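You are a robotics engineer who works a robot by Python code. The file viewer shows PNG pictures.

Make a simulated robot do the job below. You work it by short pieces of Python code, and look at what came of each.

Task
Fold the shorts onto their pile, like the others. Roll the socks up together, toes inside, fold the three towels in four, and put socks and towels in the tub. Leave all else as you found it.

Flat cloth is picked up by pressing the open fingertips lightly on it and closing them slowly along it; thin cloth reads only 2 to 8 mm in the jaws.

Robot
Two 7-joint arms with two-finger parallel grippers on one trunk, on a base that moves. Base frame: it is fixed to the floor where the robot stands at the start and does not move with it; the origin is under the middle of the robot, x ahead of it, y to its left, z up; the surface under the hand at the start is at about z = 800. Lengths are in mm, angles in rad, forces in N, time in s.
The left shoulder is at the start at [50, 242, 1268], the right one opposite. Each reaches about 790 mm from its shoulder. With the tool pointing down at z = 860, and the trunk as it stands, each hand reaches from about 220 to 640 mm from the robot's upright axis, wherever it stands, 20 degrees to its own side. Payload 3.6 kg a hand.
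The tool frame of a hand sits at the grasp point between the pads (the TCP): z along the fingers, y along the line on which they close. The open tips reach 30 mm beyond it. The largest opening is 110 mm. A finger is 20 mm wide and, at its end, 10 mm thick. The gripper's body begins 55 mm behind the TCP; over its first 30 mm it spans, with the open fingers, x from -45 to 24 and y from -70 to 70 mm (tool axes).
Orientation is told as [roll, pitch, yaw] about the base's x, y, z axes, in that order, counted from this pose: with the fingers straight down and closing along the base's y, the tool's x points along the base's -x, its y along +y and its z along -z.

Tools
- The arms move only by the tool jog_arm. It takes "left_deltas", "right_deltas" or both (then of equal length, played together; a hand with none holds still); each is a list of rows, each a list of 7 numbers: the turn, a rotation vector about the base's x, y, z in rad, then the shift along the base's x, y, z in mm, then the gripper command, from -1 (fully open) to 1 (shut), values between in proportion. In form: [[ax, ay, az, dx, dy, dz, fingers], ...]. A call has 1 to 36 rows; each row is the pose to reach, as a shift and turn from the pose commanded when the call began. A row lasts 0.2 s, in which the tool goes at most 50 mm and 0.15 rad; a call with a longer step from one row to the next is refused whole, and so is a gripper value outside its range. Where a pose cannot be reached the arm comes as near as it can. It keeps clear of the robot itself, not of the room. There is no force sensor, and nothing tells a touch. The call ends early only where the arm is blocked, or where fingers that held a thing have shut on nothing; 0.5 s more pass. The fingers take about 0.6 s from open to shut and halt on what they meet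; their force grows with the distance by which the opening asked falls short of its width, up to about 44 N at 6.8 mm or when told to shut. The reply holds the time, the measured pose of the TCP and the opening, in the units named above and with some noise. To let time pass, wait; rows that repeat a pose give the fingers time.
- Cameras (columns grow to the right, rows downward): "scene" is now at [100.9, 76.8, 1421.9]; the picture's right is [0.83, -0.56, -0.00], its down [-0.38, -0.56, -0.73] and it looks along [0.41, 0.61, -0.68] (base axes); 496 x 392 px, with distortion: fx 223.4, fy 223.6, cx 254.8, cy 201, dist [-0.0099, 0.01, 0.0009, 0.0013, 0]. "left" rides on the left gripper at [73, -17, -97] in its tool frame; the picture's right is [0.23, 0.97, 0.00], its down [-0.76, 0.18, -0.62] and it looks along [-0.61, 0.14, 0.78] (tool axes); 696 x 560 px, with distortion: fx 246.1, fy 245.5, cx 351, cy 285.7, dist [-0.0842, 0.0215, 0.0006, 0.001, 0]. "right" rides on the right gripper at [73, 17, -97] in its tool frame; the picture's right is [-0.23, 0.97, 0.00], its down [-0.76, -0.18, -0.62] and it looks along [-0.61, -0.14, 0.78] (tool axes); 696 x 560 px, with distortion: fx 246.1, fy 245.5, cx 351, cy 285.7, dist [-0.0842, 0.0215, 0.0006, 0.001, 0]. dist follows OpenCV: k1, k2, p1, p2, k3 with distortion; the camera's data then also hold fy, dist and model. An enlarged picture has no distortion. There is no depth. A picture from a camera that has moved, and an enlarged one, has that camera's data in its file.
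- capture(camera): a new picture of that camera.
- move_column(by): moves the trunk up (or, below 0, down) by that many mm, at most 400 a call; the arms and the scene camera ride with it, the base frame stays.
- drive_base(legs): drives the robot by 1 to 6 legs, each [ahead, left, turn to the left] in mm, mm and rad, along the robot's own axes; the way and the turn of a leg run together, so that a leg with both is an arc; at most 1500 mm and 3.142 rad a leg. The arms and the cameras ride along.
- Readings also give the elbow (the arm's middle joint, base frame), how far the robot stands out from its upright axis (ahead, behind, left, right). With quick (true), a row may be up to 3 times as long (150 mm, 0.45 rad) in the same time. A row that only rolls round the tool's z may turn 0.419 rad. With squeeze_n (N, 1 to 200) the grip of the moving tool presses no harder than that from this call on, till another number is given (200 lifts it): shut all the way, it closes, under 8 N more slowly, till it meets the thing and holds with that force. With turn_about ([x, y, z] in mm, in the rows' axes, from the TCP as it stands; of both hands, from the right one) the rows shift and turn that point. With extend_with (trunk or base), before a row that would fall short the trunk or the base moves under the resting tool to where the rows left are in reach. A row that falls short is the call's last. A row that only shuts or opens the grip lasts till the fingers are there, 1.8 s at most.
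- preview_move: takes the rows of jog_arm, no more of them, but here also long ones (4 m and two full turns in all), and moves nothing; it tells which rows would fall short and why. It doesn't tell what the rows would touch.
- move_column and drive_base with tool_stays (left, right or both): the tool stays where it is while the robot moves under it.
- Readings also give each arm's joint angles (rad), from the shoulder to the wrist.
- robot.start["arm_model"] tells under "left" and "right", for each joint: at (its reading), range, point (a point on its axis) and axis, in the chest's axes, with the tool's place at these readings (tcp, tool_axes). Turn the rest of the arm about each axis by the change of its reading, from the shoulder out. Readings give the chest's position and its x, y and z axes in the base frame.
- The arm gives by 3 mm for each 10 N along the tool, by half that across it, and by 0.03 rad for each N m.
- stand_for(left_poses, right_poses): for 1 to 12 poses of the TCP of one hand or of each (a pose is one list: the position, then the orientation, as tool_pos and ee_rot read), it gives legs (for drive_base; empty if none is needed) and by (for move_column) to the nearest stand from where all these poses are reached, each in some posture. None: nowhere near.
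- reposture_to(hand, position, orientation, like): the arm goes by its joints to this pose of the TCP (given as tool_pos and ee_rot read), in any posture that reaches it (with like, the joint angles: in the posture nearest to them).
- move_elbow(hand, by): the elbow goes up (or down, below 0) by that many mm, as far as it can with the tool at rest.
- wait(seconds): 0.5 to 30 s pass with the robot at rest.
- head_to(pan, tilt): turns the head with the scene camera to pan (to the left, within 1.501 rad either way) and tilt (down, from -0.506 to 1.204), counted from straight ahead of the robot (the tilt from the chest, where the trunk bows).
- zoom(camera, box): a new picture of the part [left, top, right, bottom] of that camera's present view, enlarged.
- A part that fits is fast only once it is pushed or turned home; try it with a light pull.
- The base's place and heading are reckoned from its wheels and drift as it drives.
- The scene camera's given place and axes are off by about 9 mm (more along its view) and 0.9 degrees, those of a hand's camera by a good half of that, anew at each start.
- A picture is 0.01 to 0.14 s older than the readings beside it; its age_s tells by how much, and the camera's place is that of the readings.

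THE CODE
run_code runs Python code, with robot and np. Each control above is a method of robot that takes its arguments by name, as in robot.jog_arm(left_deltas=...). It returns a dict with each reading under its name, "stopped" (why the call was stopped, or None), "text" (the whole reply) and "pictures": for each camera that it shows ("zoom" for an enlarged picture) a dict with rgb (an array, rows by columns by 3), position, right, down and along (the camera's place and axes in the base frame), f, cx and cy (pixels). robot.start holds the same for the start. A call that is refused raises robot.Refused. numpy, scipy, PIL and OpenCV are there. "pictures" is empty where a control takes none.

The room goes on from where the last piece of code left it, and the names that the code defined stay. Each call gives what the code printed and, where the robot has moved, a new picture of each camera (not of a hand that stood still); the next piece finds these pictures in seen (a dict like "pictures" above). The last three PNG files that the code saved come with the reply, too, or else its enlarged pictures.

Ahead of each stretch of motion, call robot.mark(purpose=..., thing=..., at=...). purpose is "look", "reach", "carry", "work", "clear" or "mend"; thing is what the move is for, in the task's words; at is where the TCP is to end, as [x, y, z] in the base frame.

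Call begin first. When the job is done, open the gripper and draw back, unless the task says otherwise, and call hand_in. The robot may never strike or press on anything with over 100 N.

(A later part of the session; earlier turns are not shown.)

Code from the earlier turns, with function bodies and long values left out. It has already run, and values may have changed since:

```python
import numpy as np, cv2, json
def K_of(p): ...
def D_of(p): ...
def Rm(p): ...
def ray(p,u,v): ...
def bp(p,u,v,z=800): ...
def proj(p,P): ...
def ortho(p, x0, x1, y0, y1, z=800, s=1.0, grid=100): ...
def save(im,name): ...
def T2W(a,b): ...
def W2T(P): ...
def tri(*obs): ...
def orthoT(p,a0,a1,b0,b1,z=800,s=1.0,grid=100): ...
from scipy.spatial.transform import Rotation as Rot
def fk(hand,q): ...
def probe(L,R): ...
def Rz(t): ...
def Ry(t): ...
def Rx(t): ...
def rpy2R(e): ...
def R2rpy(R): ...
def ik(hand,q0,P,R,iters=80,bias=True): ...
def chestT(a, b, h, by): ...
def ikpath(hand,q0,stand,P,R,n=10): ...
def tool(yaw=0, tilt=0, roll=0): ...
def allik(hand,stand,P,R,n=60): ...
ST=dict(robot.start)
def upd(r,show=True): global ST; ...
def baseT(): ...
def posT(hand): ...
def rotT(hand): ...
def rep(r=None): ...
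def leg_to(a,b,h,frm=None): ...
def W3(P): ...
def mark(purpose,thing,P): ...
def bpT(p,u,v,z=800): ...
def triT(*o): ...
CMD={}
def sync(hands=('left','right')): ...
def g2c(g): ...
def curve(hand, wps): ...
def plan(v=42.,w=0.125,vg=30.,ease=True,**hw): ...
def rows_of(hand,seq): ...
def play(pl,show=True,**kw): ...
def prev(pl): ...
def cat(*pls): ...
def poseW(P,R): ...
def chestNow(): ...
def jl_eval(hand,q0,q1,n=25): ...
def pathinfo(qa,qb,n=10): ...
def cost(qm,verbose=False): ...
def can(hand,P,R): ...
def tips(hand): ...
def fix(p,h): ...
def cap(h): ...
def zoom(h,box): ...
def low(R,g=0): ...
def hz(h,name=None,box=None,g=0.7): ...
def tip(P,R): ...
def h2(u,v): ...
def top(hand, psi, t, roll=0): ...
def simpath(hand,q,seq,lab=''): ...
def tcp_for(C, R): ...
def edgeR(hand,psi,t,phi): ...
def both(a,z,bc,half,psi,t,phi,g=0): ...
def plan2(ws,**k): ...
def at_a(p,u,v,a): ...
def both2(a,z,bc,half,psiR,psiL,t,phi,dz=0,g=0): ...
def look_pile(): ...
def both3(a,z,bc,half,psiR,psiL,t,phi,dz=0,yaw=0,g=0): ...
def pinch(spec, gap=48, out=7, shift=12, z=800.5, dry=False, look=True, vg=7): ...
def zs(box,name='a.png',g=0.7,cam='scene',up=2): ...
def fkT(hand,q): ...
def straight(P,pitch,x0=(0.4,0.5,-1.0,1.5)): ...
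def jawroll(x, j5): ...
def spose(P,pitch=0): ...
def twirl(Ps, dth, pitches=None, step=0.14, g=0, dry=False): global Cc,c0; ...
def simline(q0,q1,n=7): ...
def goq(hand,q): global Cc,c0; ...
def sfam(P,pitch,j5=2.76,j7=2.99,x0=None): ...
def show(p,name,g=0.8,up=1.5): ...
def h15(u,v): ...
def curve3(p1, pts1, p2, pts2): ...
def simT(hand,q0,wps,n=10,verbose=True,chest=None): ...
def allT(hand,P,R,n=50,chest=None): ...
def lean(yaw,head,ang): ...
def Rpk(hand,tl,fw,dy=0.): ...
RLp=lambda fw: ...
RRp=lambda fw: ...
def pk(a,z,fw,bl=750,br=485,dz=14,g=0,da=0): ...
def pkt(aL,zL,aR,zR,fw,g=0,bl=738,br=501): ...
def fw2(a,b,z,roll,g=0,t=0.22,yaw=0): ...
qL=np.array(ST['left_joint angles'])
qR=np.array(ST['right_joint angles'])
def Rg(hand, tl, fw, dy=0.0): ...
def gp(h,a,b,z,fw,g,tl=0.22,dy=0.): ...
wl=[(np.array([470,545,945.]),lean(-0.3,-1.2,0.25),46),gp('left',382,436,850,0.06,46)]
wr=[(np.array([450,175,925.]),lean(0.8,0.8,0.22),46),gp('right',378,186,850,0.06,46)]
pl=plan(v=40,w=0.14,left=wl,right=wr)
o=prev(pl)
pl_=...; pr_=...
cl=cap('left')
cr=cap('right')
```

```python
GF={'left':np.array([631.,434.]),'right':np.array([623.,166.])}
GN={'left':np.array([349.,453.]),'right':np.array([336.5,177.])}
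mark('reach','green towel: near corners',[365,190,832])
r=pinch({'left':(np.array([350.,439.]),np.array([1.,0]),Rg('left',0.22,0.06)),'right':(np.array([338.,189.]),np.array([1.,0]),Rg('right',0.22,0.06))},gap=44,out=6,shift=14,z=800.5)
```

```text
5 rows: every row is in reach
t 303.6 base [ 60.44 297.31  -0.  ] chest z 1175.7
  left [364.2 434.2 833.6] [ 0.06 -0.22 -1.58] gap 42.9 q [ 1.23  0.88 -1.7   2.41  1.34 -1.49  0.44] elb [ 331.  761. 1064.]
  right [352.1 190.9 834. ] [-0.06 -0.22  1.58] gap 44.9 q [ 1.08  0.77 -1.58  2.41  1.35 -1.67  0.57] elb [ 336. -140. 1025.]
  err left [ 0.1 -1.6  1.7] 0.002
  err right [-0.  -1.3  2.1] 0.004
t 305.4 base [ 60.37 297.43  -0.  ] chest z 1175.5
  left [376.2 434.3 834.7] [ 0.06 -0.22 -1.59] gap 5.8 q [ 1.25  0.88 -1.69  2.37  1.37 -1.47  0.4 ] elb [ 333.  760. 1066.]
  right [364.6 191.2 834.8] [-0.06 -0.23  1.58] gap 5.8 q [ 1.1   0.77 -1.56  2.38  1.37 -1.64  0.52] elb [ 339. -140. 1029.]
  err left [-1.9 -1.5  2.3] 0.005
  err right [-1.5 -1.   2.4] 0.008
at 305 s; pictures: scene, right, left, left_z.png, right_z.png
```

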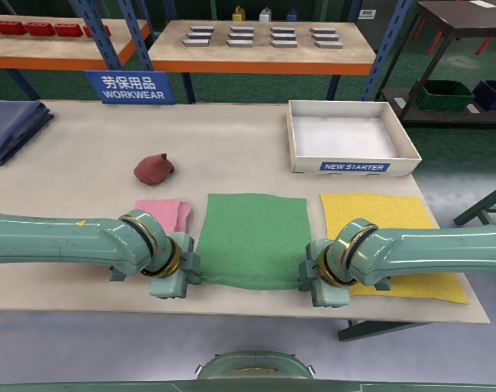

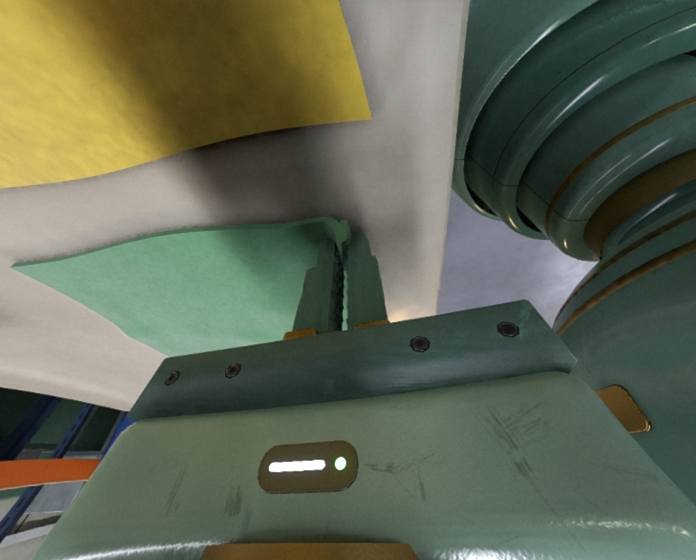

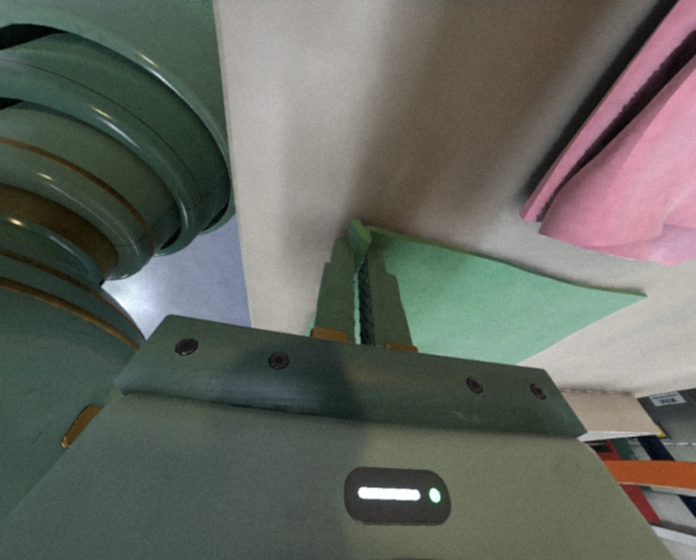

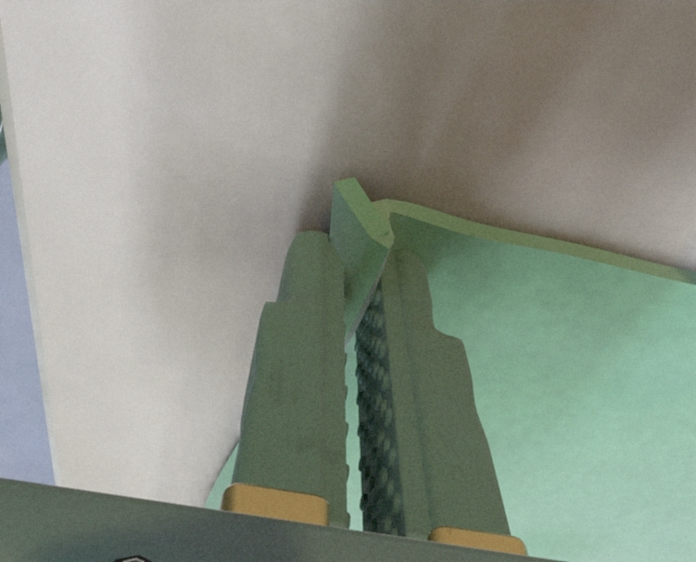

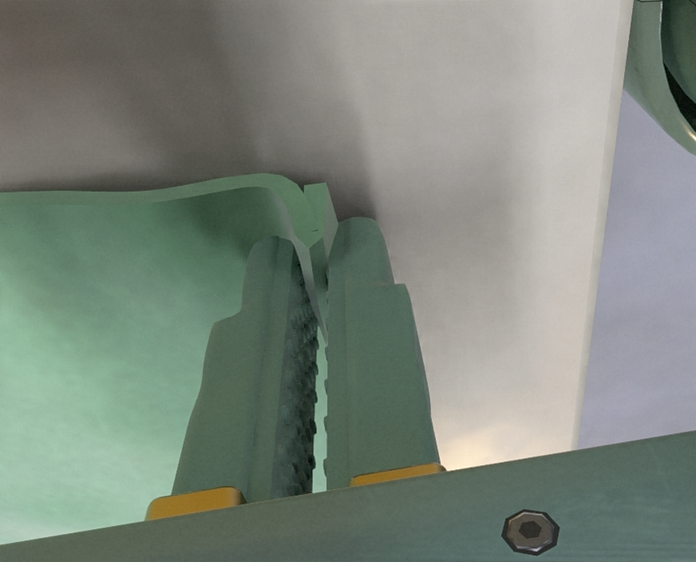

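```python
cl=cap('left'); cr=cap('right')
FL=bpT(cl,647,295,803); FR=bpT(cr,11,266,803); print(FL,FR)
p=cap('scene'); print(bpT(p,208,193.5,803),bpT(p,306.5,198,803))
def arc(h,a0,b0,a1,b1,zend=815,fwend=-0.35,g=0,tl=0.22):
    c=(a0+a1)/2; r_=(a1-a0)/2; out=[]
    for th,fw,k in ((25,0.06,0.97),(55,0.04,0.96),(90,-0.08,0.95),(125,-0.22,0.96),(155,-0.32,0.98)):
        t_=np.radians(th); out.append(gp(h,c-k*r_*np.cos(t_),b0+(b1-b0)*th/180,803+k*r_*np.sin(t_),fw*(-fwend/0.35 if fw<0 else 1),g,tl))
    out.append(gp(h,a1,b1,zend,fwend,g,tl)); return out
wl=arc('left',380,439,586,424); wr=arc('right',368,189,578,174)
pl=plan(v=22,w=0.08,left=wl,right=wr); o=prev(pl)
if 'every row' in o['text']:
    mark('work','green towel: first fold',wr[-1][0])
    r=play(pl)
    pl_=hz('left','a.png',[220,130,520,370]); pr_=hz('right','b.png',[180,130,480,370])
    ps=zs([170,160,340,280],'c.png')
```

```text
[624.6 432.3 803. ] [605.9 160.9 803. ]
[614.3 432.3 803. ] [599.6 153.1 803. ]
16 rows: every row is in reach
t 309.1 base [ 60.37 297.43  -0.  ] chest z 1175.7
  left [597.1 419.6 845. ] [-0.36 -0.21 -1.5 ] gap 5.5 q [ 1.42  0.36 -1.53  1.05  2.32 -1.8  -0.32] elb [ 427.  622. 1083.]
  right [588.3 176.4 844.2] [ 0.36 -0.21  1.5 ] gap 5.5 q [ 1.35  0.38 -1.4   1.12  2.25 -1.89 -0.23] elb [ 421.  -34. 1066.]
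  err left [ 0.3 -1.1  0.4] 0.008
  err right [-0.5 -0.8 -0.4] 0.004
at 310 s; pictures: scene, right, left, a.png, b.png, c.png
```

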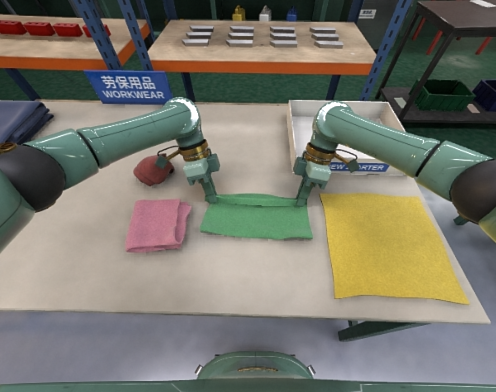

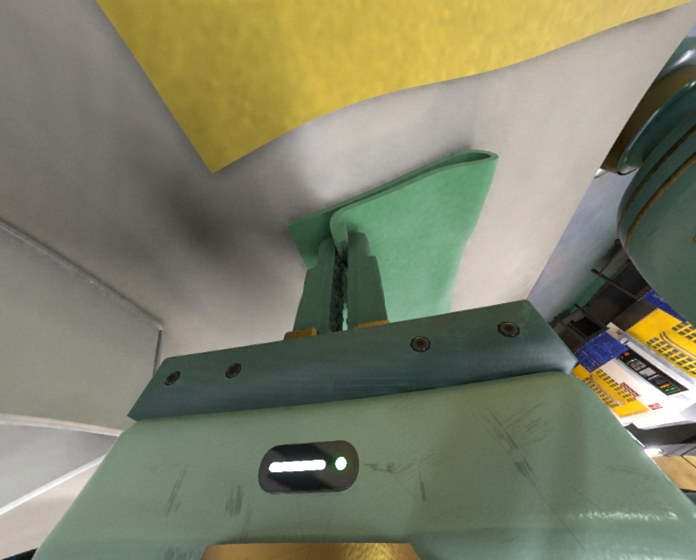

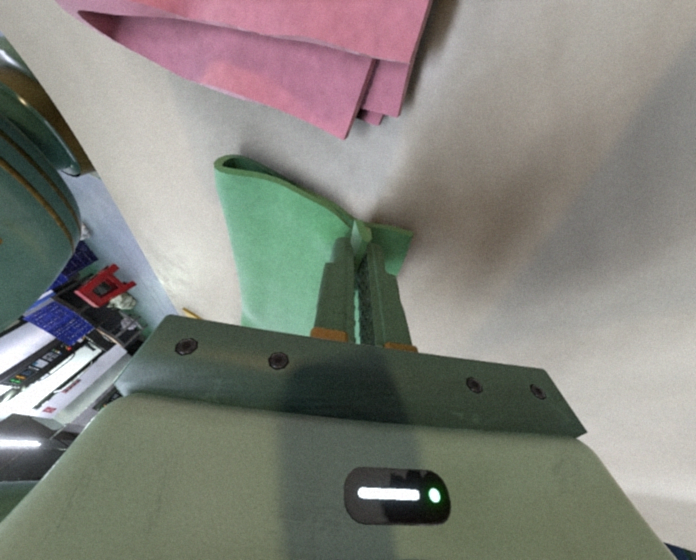

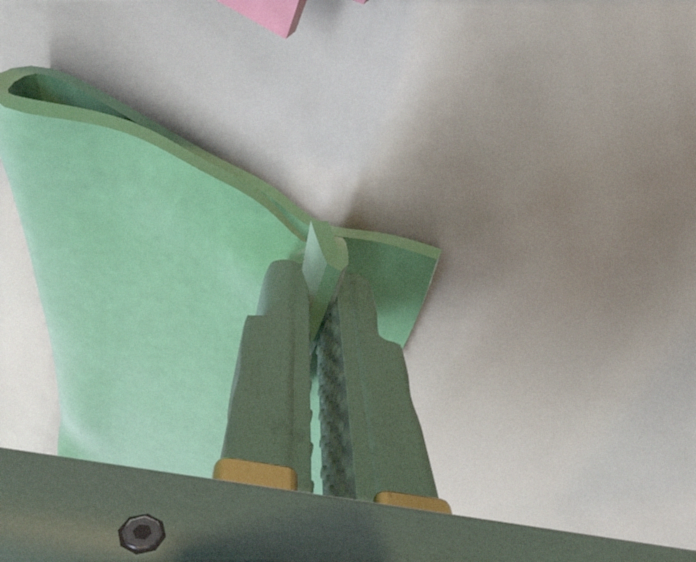

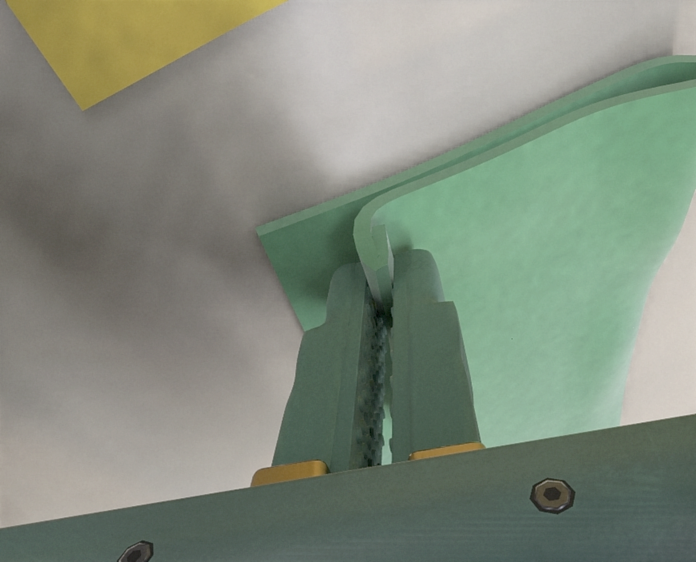

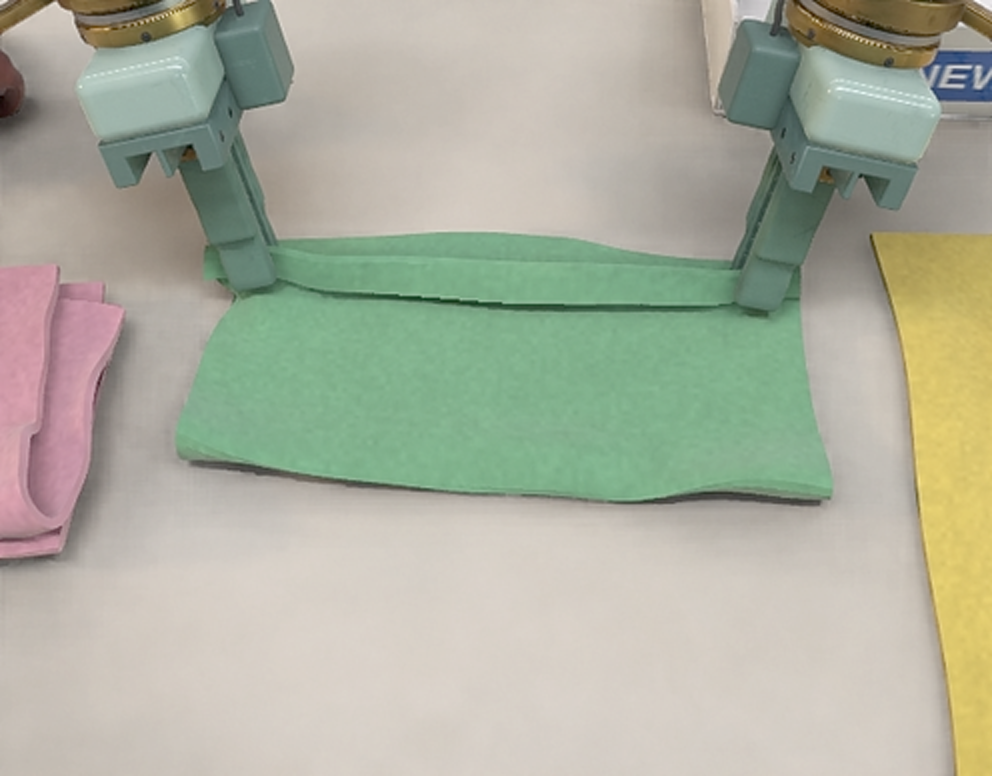

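```python
print('FL',bpT(pl_,440,252,803),'FR',bpT(pr_,257,236,803))
print('held corner L',bpT(pl_,311,224,815),'R',bpT(pr_,378,226,815), 'side bottom R',bpT(pr_,400,180,803),'side top R',bpT(pr_,400,200,810))
print('fold L',bpT(pl_,2,95,808))
print([np.round(CMD[h][0]+30*CMD[h][1][:,2],1) for h in ('left','right')])
```

```text
FL [613.4 431.8 803. ] FR [602.2 160.7 803. ]
held corner L [581.7 432.1 815. ] R [573.9 164.5 815. ] side bottom R [562.2 162.9 803. ] side top R [565.4 163.7 810. ]
fold L [484.4 423.5 808. ]
[array([586.8, 414.2, 817. ]), array([578.8, 183.8, 817. ])]
at 310 s; pictures: none, as the robot has not moved
```

```python
pl=plan(v=10,w=0.08,left=[gp('left',578,424,816,-0.35,0)],right=[gp('right',568,173,816,-0.35,0)])
r=play(pl,show=False)
pl=plan(v=10,vg=12,w=0.05,ease=False,left=[gp('left',592,424,816,-0.25,40)],right=[gp('right',582,173,816,-0.25,40)])
mark('clear','green towel',pl['right'][-1][0])
r=play(pl)
pl_=hz('left','a.png',[220,130,520,370]); pr_=hz('right','b.png',[180,130,480,370])
ps=zs([170,160,340,280],'c.png')
```

```text
t 312.0 base [ 60.34 297.33  -0.  ] chest z 1175.6
  left [600.2 418.9 847. ] [-0.26 -0.22 -1.52] gap 39.7 q [ 1.42  0.41 -1.52  1.17  2.2  -1.71 -0.31] elb [ 423.  637. 1084.]
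  right [589.9 174.9 846.6] [ 0.26 -0.22  1.51] gap 39.7 q [ 1.34  0.44 -1.38  1.24  2.13 -1.8  -0.22] elb [ 415.  -50. 1065.]
  err left [ 0.4 -1.9  0.5] 0.006
  err right [ 0.1 -1.3  0.1] 0.006
at 312 s; pictures: scene, right, left, a.png, b.png, c.png
```

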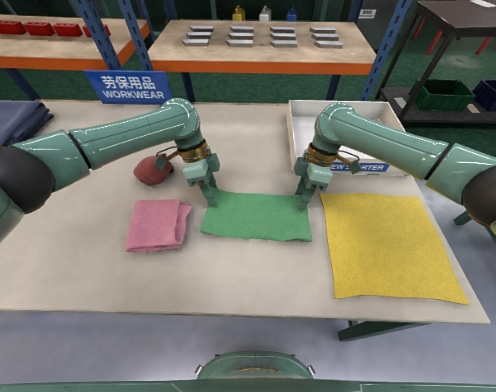

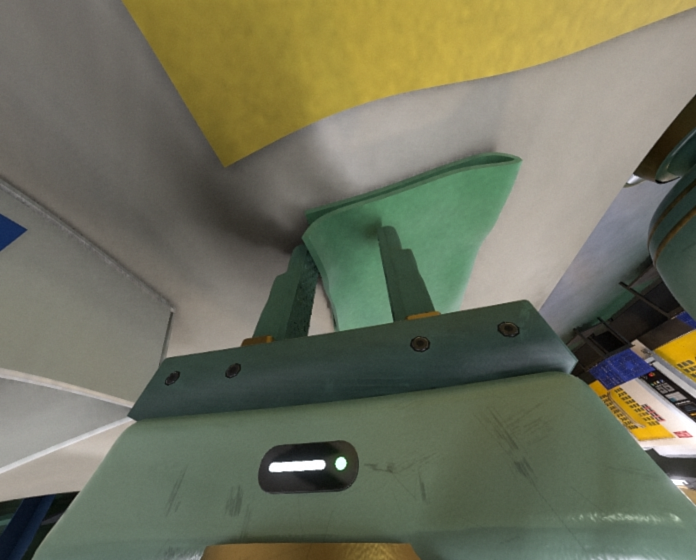

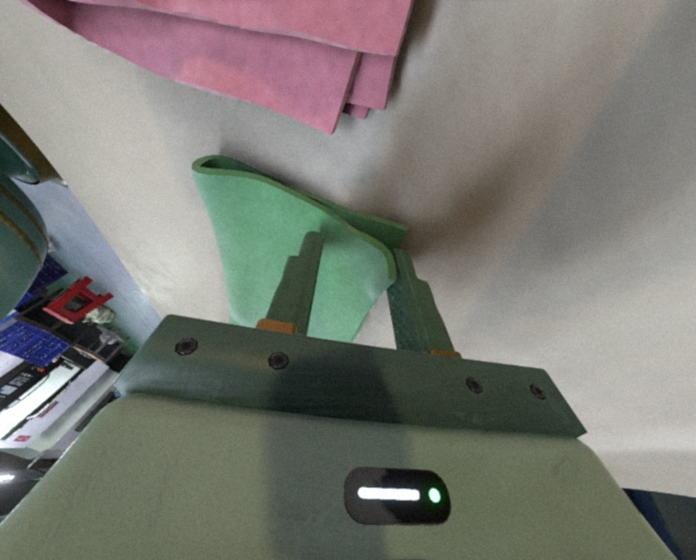

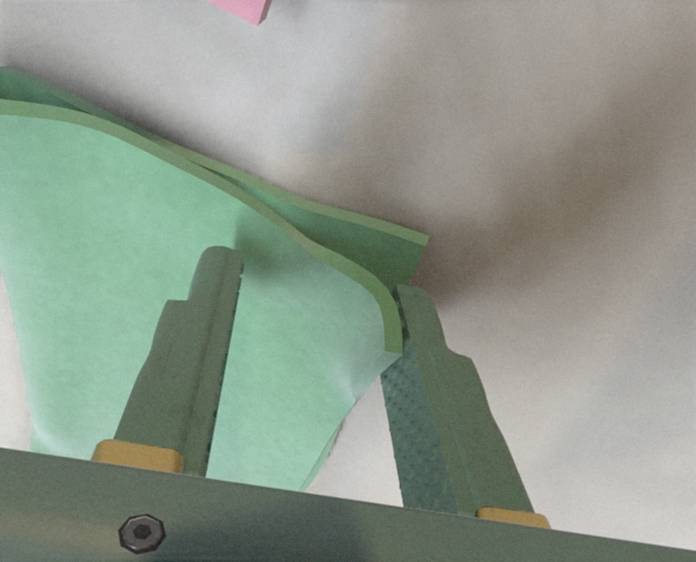

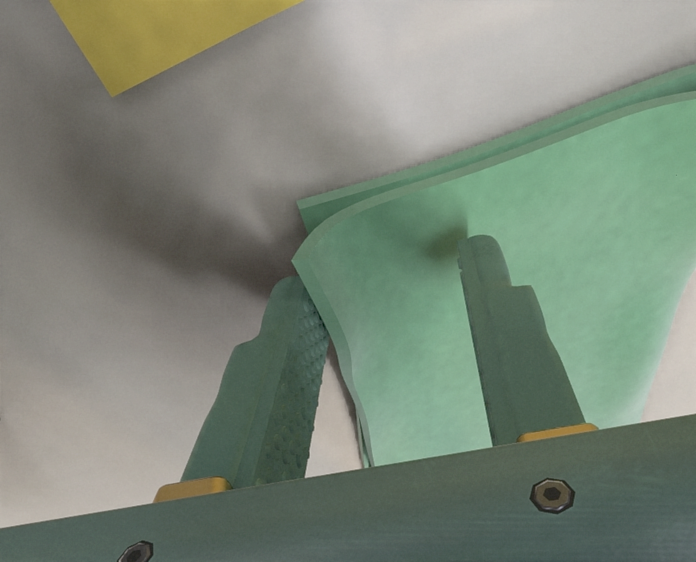

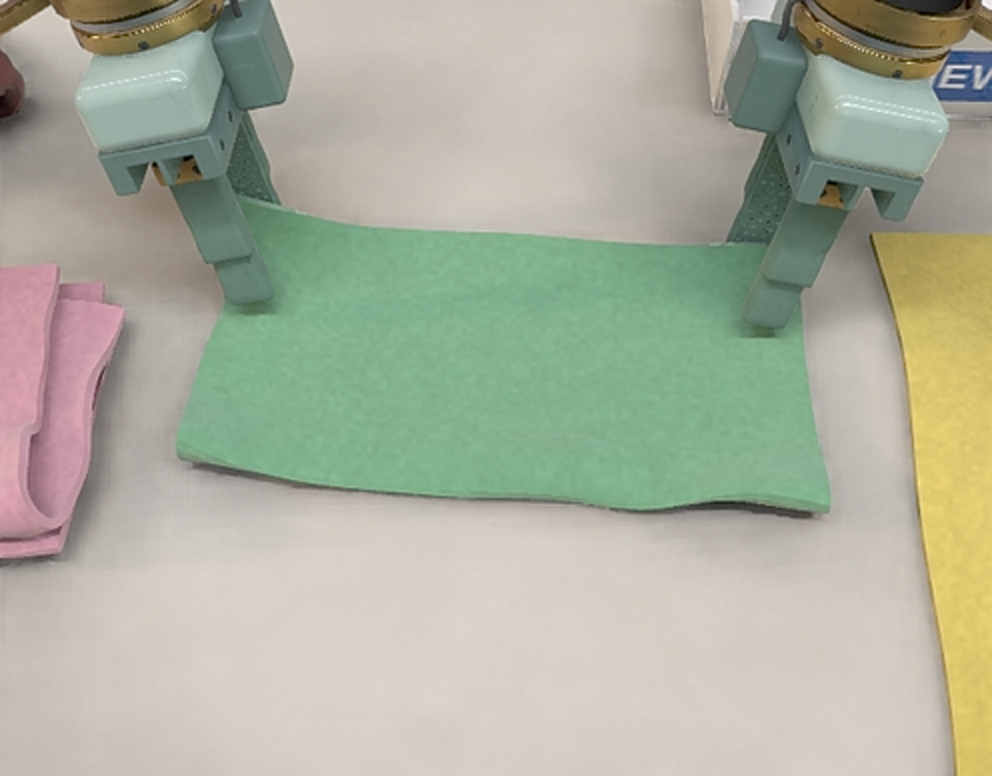

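```python
qL=np.array(ST['left_joint angles']); qR=np.array(ST['right_joint angles'])
R2=tool(0,0.22,-0.1)
wl=[gp('left',615,426,826,-0.2,44),gp('left',618,436,870,-0.1,46),(np.array([570,440,925.]),lean(-0.75,-0.7,0.2),46),(tcp_for(np.array([535,420,862.]),R2),R2,46)]
wr=[gp('right',605,171,826,-0.2,44),gp('right',608,160,875,-0.1,44),gp('right',555,70,925,0,44),gp('right',480,-20,945,0.03,44)]
pl=plan(v=36,w=0.13,left=wl,right=wr); o=prev(pl)
if 'every row' in o['text']:
    mark('clear','green towel',wl[-1][0])
    r=play(pl)
    pl_=hz('left','a.png',[200,60,560,350])
    ps=zs([170,160,340,280],'c.png')
```

```text
16 rows: every row is in reach
t 315.7 base [ 60.37 297.43  -0.  ] chest z 1174.5
  left [538.1 421.5 894. ] [-0.1  -0.22  0.02] gap 45.5 q [ 1.66  0.65 -1.8   1.97  1.61 -1.43  1.82] elb [ 403.  705. 1147.]
  right [479.  -18.2 976.6] [-0.03 -0.23  1.57] gap 43.5 q [ 1.4   1.31 -1.22  2.09  2.19 -1.75 -0.26] elb [ 246. -239. 1146.]
  err left [-0.1 -1.6  0.7] 0.006
  err right [-0.1 -1.4  0.2] 0.007
at 316 s; pictures: scene, right, left, a.png, c.png
```

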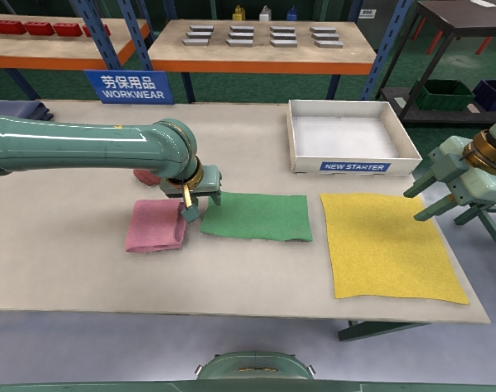

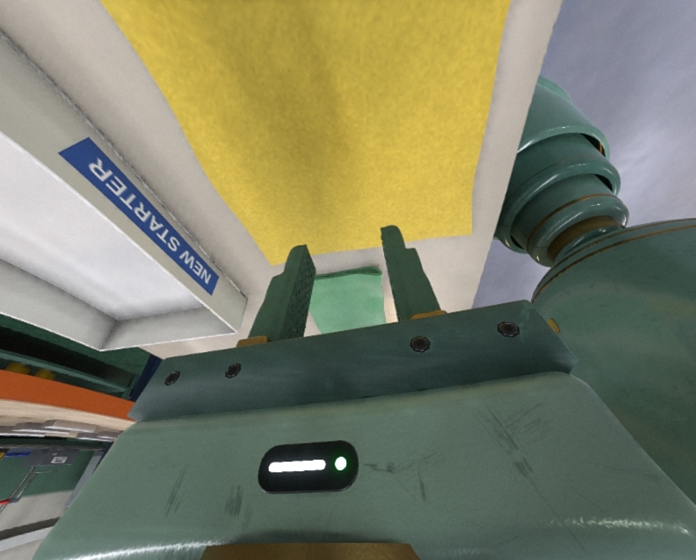

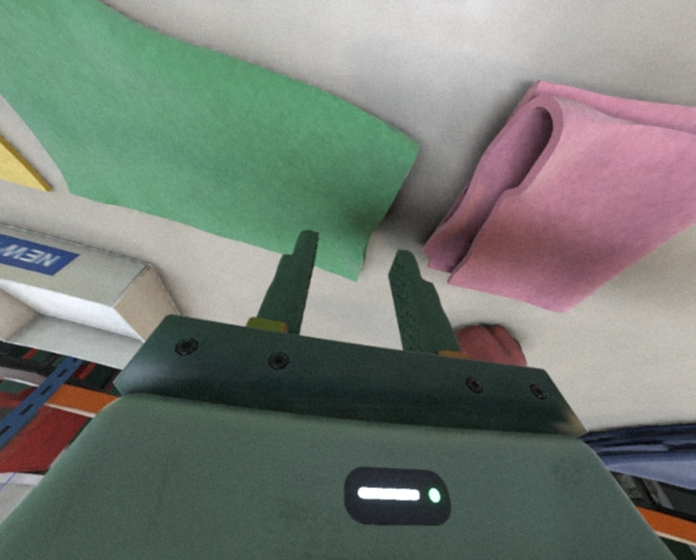

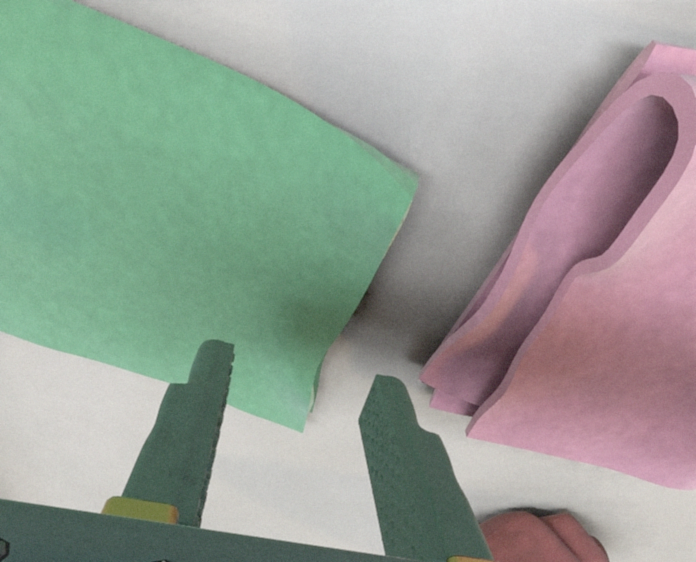

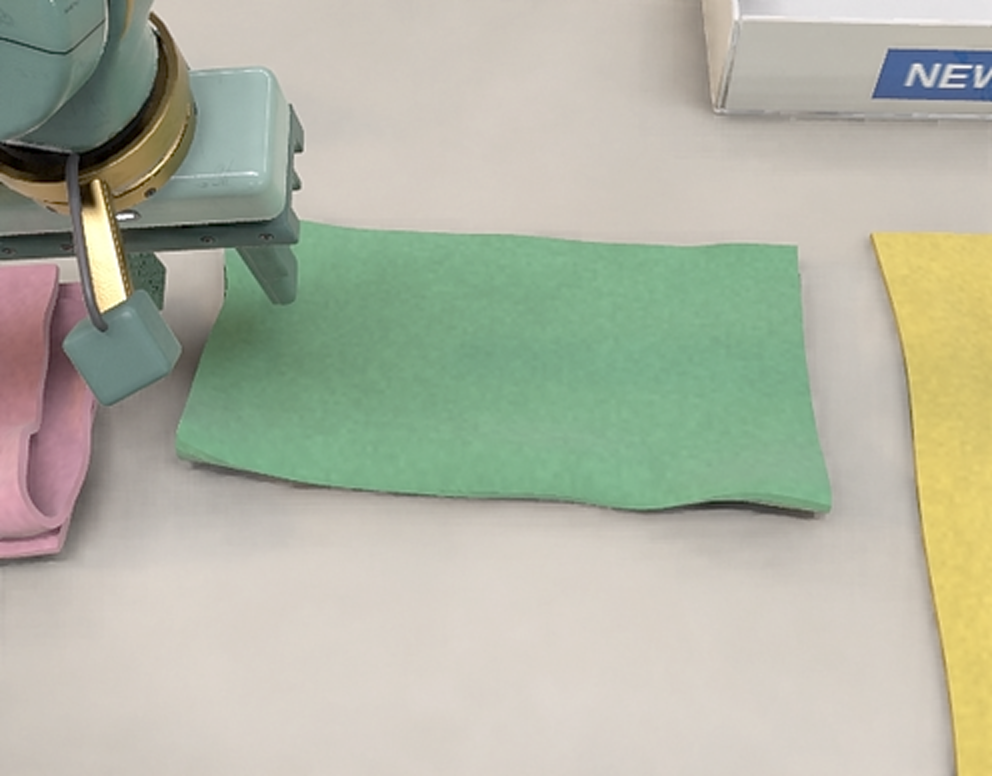

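```python
for uv,z in (((418,178),812),((385,260),805),((350,320),805),((325,360),806),((303,432),812)): print(bpT(pl_,*uv,z))
print('right end',bpT(ps,*h2(830,505),808),bpT(ps,*h2(797,246),808),'left near',bpT(ps,*h2(178,445),810))
print('pink edge',bpT(pl_,520,235,806),bpT(pl_,420,378,812))
```

```text
[492.9 438.6 812. ]
[525.  440.1 805. ]
[555.2 435.9 805. ]
[579.6 431.5 806. ]
[627.9 433.1 812. ]
right end [468.4 157.6 808. ] [604.4 153.7 808. ] left near [494.4 434.8 810. ]
pink edge [502.1 481.6 806. ] [570.1 475.4 812. ]
at 316 s; pictures: none, as the robot has not moved
```

```python
mark('reach','green towel: left edge',[563,405,832])
R2=tool(-0.03,0.22,-0.1)
r=pinch({'left':(np.array([560.,436.]),np.array([-0.03,-1.]),R2)},gap=48,out=8,shift=18,z=800.5)
```

```text
5 rows: every row is in reach
t 317.0 base [ 60.37 297.43  -0.  ] chest z 1174.8
  left [562.4 421.6 835.9] [-0.11 -0.22 -0.01] gap 48.4 q [ 1.52  0.6  -1.79  1.78  1.5  -1.31  1.66] elb [ 405.  691. 1110.]
  right [478.5 -18.2 976.9] [-0.03 -0.23  1.57] gap 43.5 q [ 1.4   1.31 -1.22  2.09  2.19 -1.75 -0.26] elb [ 246. -239. 1146.]
  err left [-0.4 -1.4  4.1] 0.005
t 318.6 base [ 60.37 297.43  -0.  ] chest z 1174.6
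  left [562.4 404.2 836.7] [-0.1  -0.23 -0.01] gap 9.0 q [ 1.52  0.55 -1.79  1.77  1.5  -1.33  1.7 ] elb [ 412.  678. 1108.]
  right [478.6 -17.8 976.6] [-0.03 -0.23  1.57] gap 43.5 q [ 1.4   1.31 -1.22  2.09  2.19 -1.75 -0.26] elb [ 246. -239. 1146.]
  err left [ 0.1 -0.9  4.4] 0.008
at 319 s; pictures: scene, left, left_z.png
```

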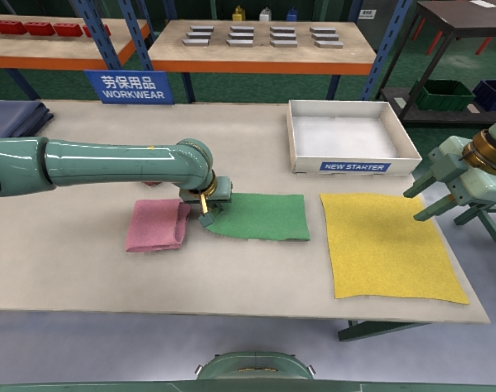

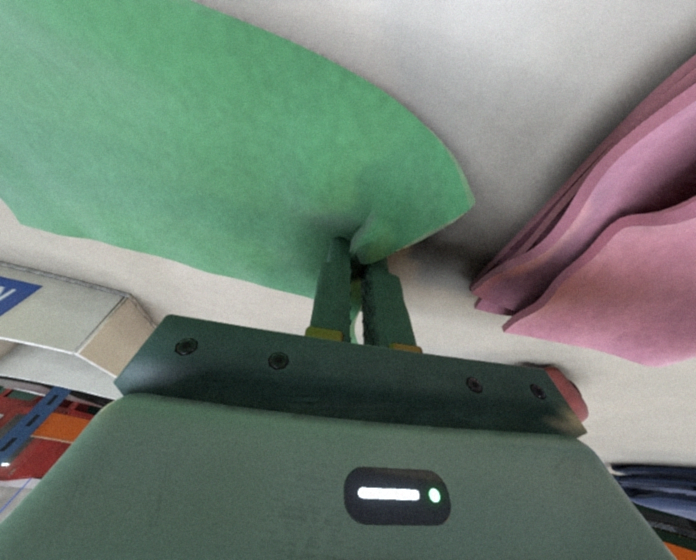

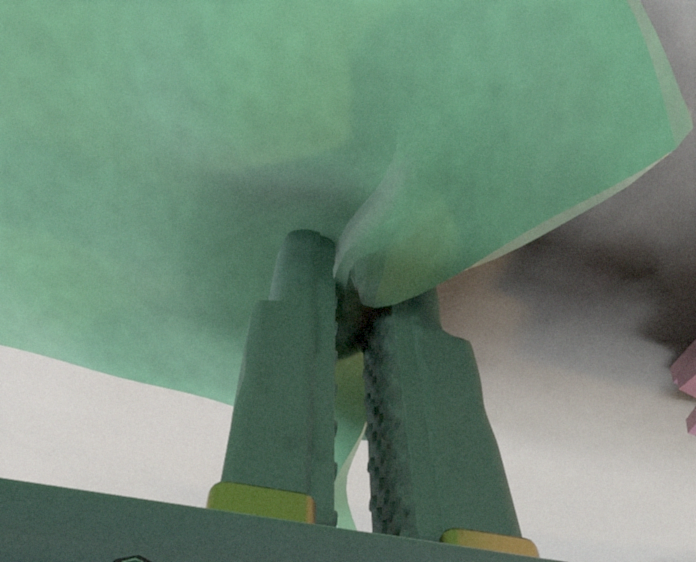

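```python
ps=zs([170,160,340,280],'c.png')
def arcb(a0,b0,a1,b1,zend=824,r0=-0.1,r1=0.2,yaw0=0,yaw1=0,t=0.22):
    c=(b0+b1)/2; r_=(b0-b1)/2; out=[]
    for th,k in ((25,0.98),(55,0.97),(90,0.97),(125,0.98),(155,1.0)):
        t_=np.radians(th); s=th/180
        out.append(fw2(a0+(a1-a0)*s,c+k*r_*np.cos(t_),804+k*abs(r_)*np.sin(t_),r0+(r1-r0)*min(1,s*1.2),0,t,yaw0+(yaw1-yaw0)*s))
    out.append(fw2(a1,b1,zend,r1,0,t,yaw1)); return out
wl=arcb(560,402,544,207,yaw0=-0.03,yaw1=-0.05,t=0.25)
pl=plan(v=20,w=0.08,left=wl); o=prev(pl)
if 'every row' in o['text']:
    mark('work','green towel: second fold',wl[-1][0])
    r=play(pl)
    pl_=hz('left','a.png',[180,40,560,350])
    ps=zs([200,160,340,270],'c.png')
```

```text
16 rows: every row is in reach
t 322.3 base [ 60.37 297.43  -0.  ] chest z 1174.7
  left [545.7 198.7 855.7] [ 0.21 -0.25 -0.11] gap 8.1 q [ 1.61 -0.26 -1.9   1.16  1.8  -1.69  1.94] elb [ 431.  431. 1127.]
  right [479.  -18.2 976.4] [-0.03 -0.23  1.57] gap 43.5 q [ 1.4   1.31 -1.22  2.09  2.19 -1.75 -0.26] elb [ 246. -239. 1146.]
  err left [-0.3 -1.9  0.8] 0.007
at 322 s; pictures: scene, left, a.png, c.png
```

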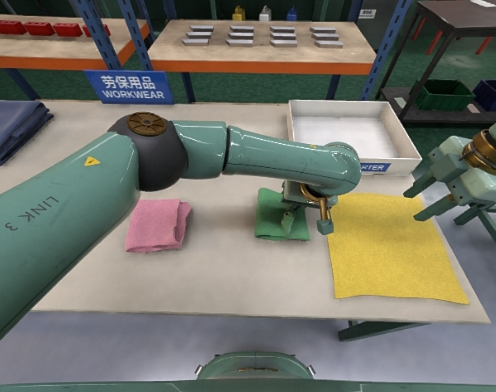

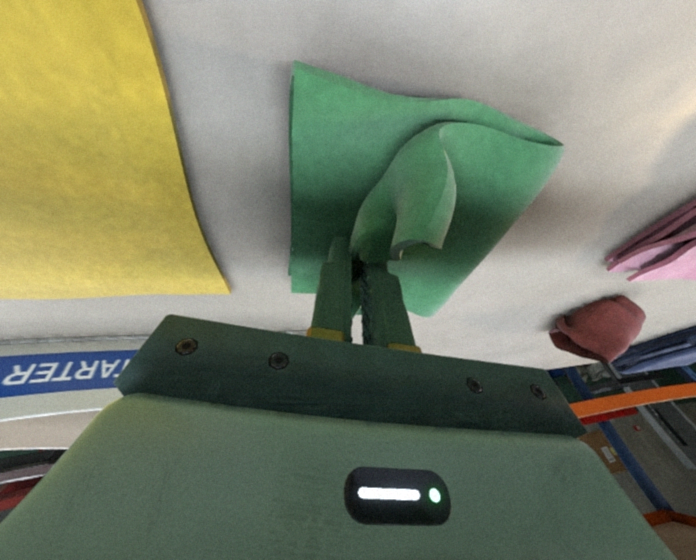

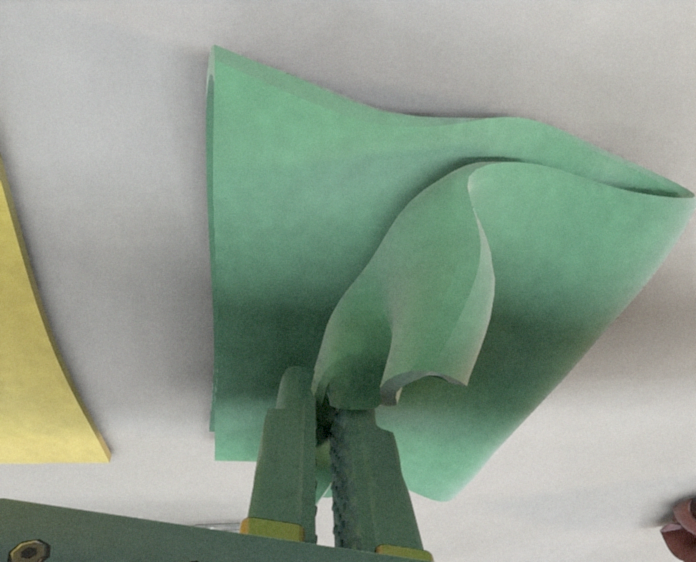

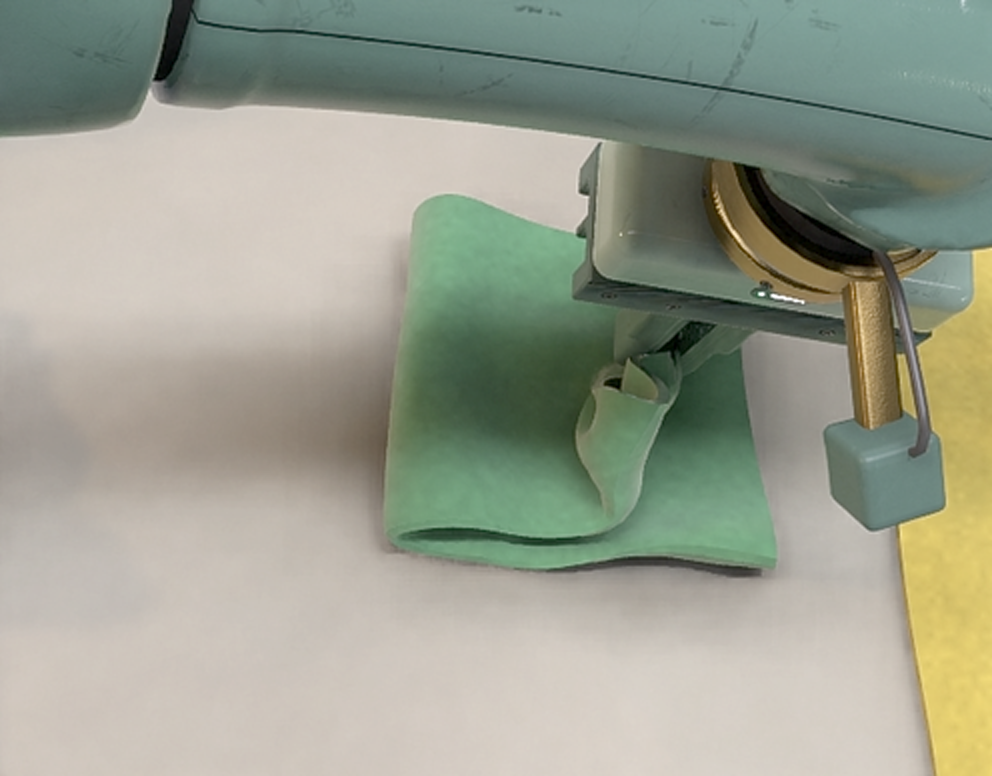

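```python
print('right edge',bpT(pl_,214,47,812),bpT(pl_,213,300,804),bpT(pl_,216,459,806),bpT(pl_,211,430,803))
print('fold',bpT(pl_,694,196,812),bpT(pl_,445,500,815),bpT(pl_,580,345,812))
print('near top',bpT(pl_,520,162,815),'near bottom',bpT(pl_,520,118,806), 'scene',bpT(ps,*h2(560,535),815),bpT(ps,*h2(560,567),805))
```

```text
right edge [469.5 169.1 812. ] [532.5 167.  804. ] [622.7 165.7 806. ] [603.  163.9 803. ]
fold [482.2 305.7 812. ] [662.3 307.3 815. ] [537.9 311.1 812. ]
near top [479.6 243.6 815. ] near bottom [473.1 243.8 806. ] scene [475.8 238.6 815. ] [468.5 238.1 805. ]
at 322 s; pictures: none, as the robot has not moved
```

```python
pl=plan(v=10,w=0.08,left=[fw2(538,201,820,0.15,0,0.25,-0.05)])
r=play(pl,show=False)
pl=plan(v=10,vg=12,w=0.05,ease=False,left=[fw2(538,180,822,0.05,54,0.25,-0.05)]); prev(pl)
mark('clear','green towel',pl['left'][-1][0])
r=play(pl)
pl_=hz('left','a.png',[180,40,560,350])
ps=zs([200,160,340,270],'c.png')
```

```text
5 rows: every row is in reach
t 324.4 base [ 60.37 297.43  -0.  ] chest z 1174.6
  left [540.  176.8 853.6] [ 0.05 -0.25 -0.07] gap 54.2 q [ 1.58 -0.22 -1.85  1.21  1.71 -1.56  1.93] elb [ 433.  442. 1119.]
  right [479.1 -18.3 976.3] [-0.03 -0.23  1.57] gap 43.5 q [ 1.4   1.31 -1.22  2.09  2.19 -1.75 -0.26] elb [ 246. -239. 1146.]
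  err left [-0.2 -1.5  0.1] 0.005
at 324 s; pictures: scene, left, a.png, c.png
```

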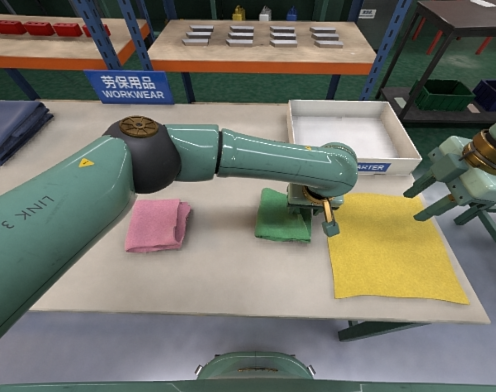

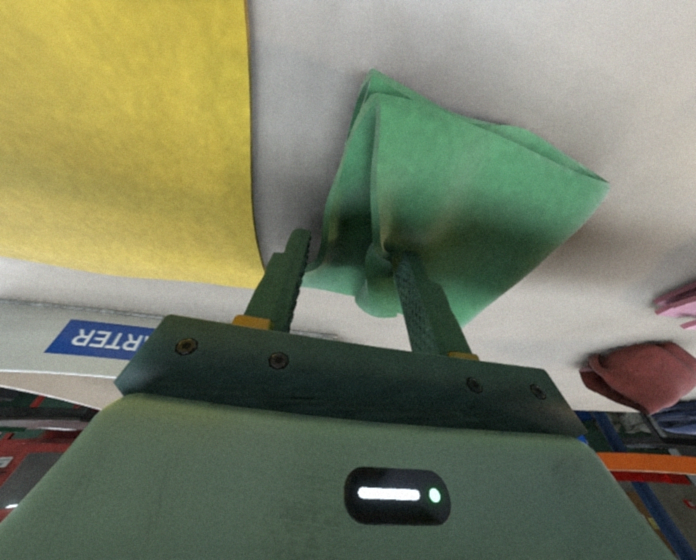

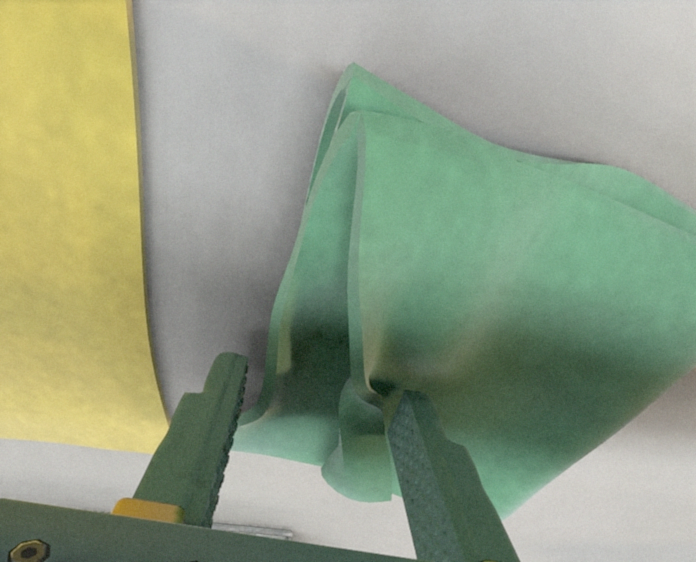

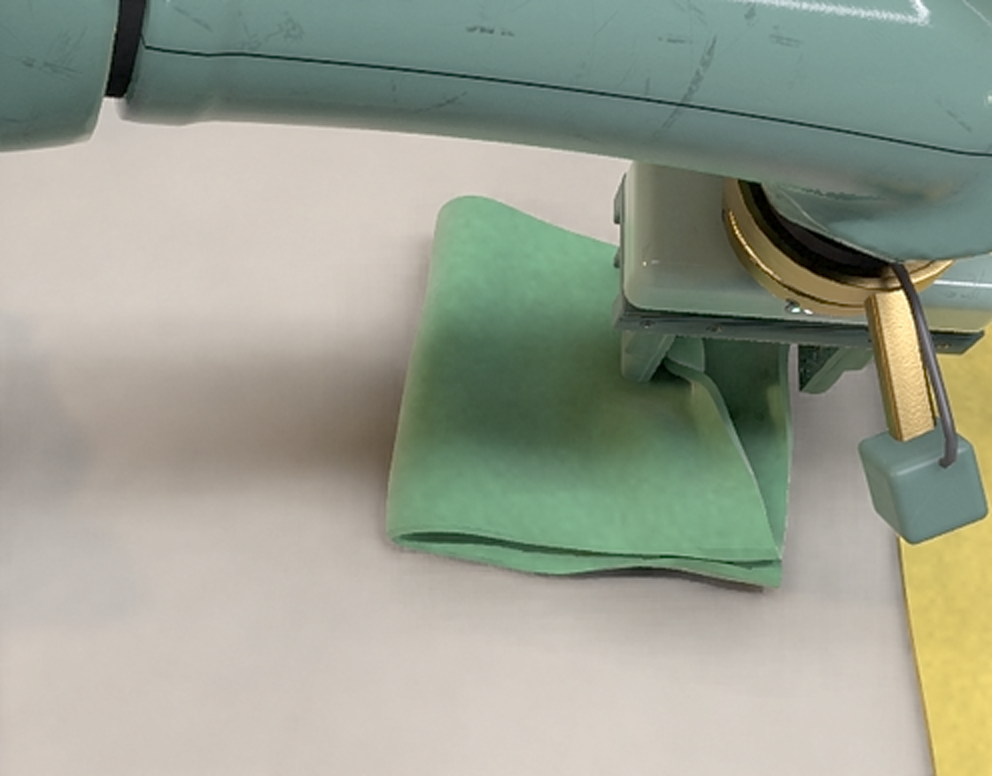

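```python
pr_=hz('right','b.png',[290,235,410,345])
pl_=hz('left','a.png',[310,200,450,335])
```

```text
at 324 s; pictures: b.png, a.png
```

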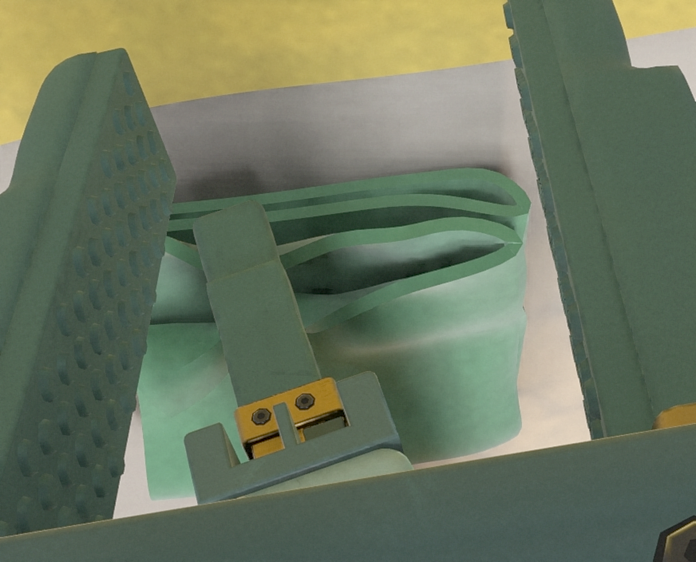

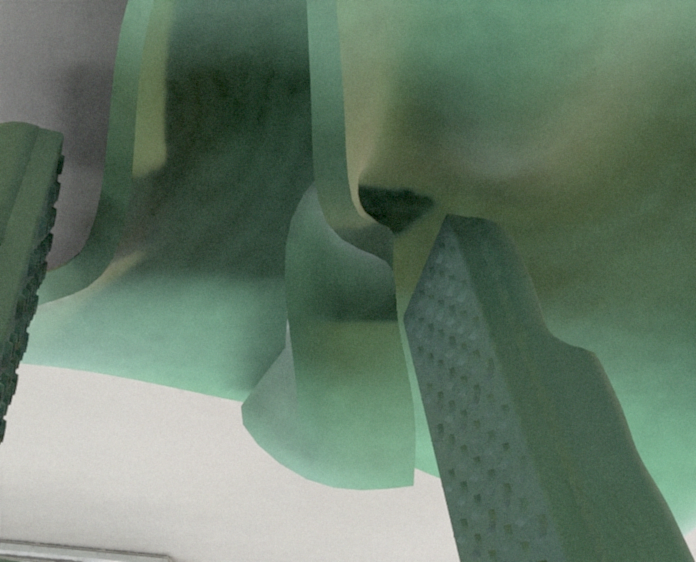

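```python
wl=[fw2(546,160,832,-0.03,54,0.25,-0.05),fw2(552,140,829,-0.08,54,0.25,-0.05)]
pl=plan(v=8,w=0.05,left=wl); prev(pl)
mark('work','green towel: smooth the hem',pl['left'][-1][0])
r=play(pl)
pl_=hz('left','a.png',[260,60,620,350])
ps=zs([200,160,340,270],'c.png')
pr_=hz('right','b.png',[290,235,410,345])
```

```text
7 rows: every row is in reach
t 326.1 base [ 60.37 297.43  -0.  ] chest z 1174.6
  left [554.6 140.8 860.4] [-0.08 -0.25 -0.03] gap 54.2 q [ 1.54 -0.27 -1.78  1.08  1.66 -1.45  1.82] elb [ 425.  427. 1111.]
  right [479.1 -18.2 976.3] [-0.03 -0.23  1.57] gap 43.5 q [ 1.4   1.31 -1.22  2.09  2.19 -1.75 -0.26] elb [ 246. -239. 1146.]
  err left [ 0.2 -1.6 -0. ] 0.004
at 326 s; pictures: scene, left, a.png, c.png, b.png
```

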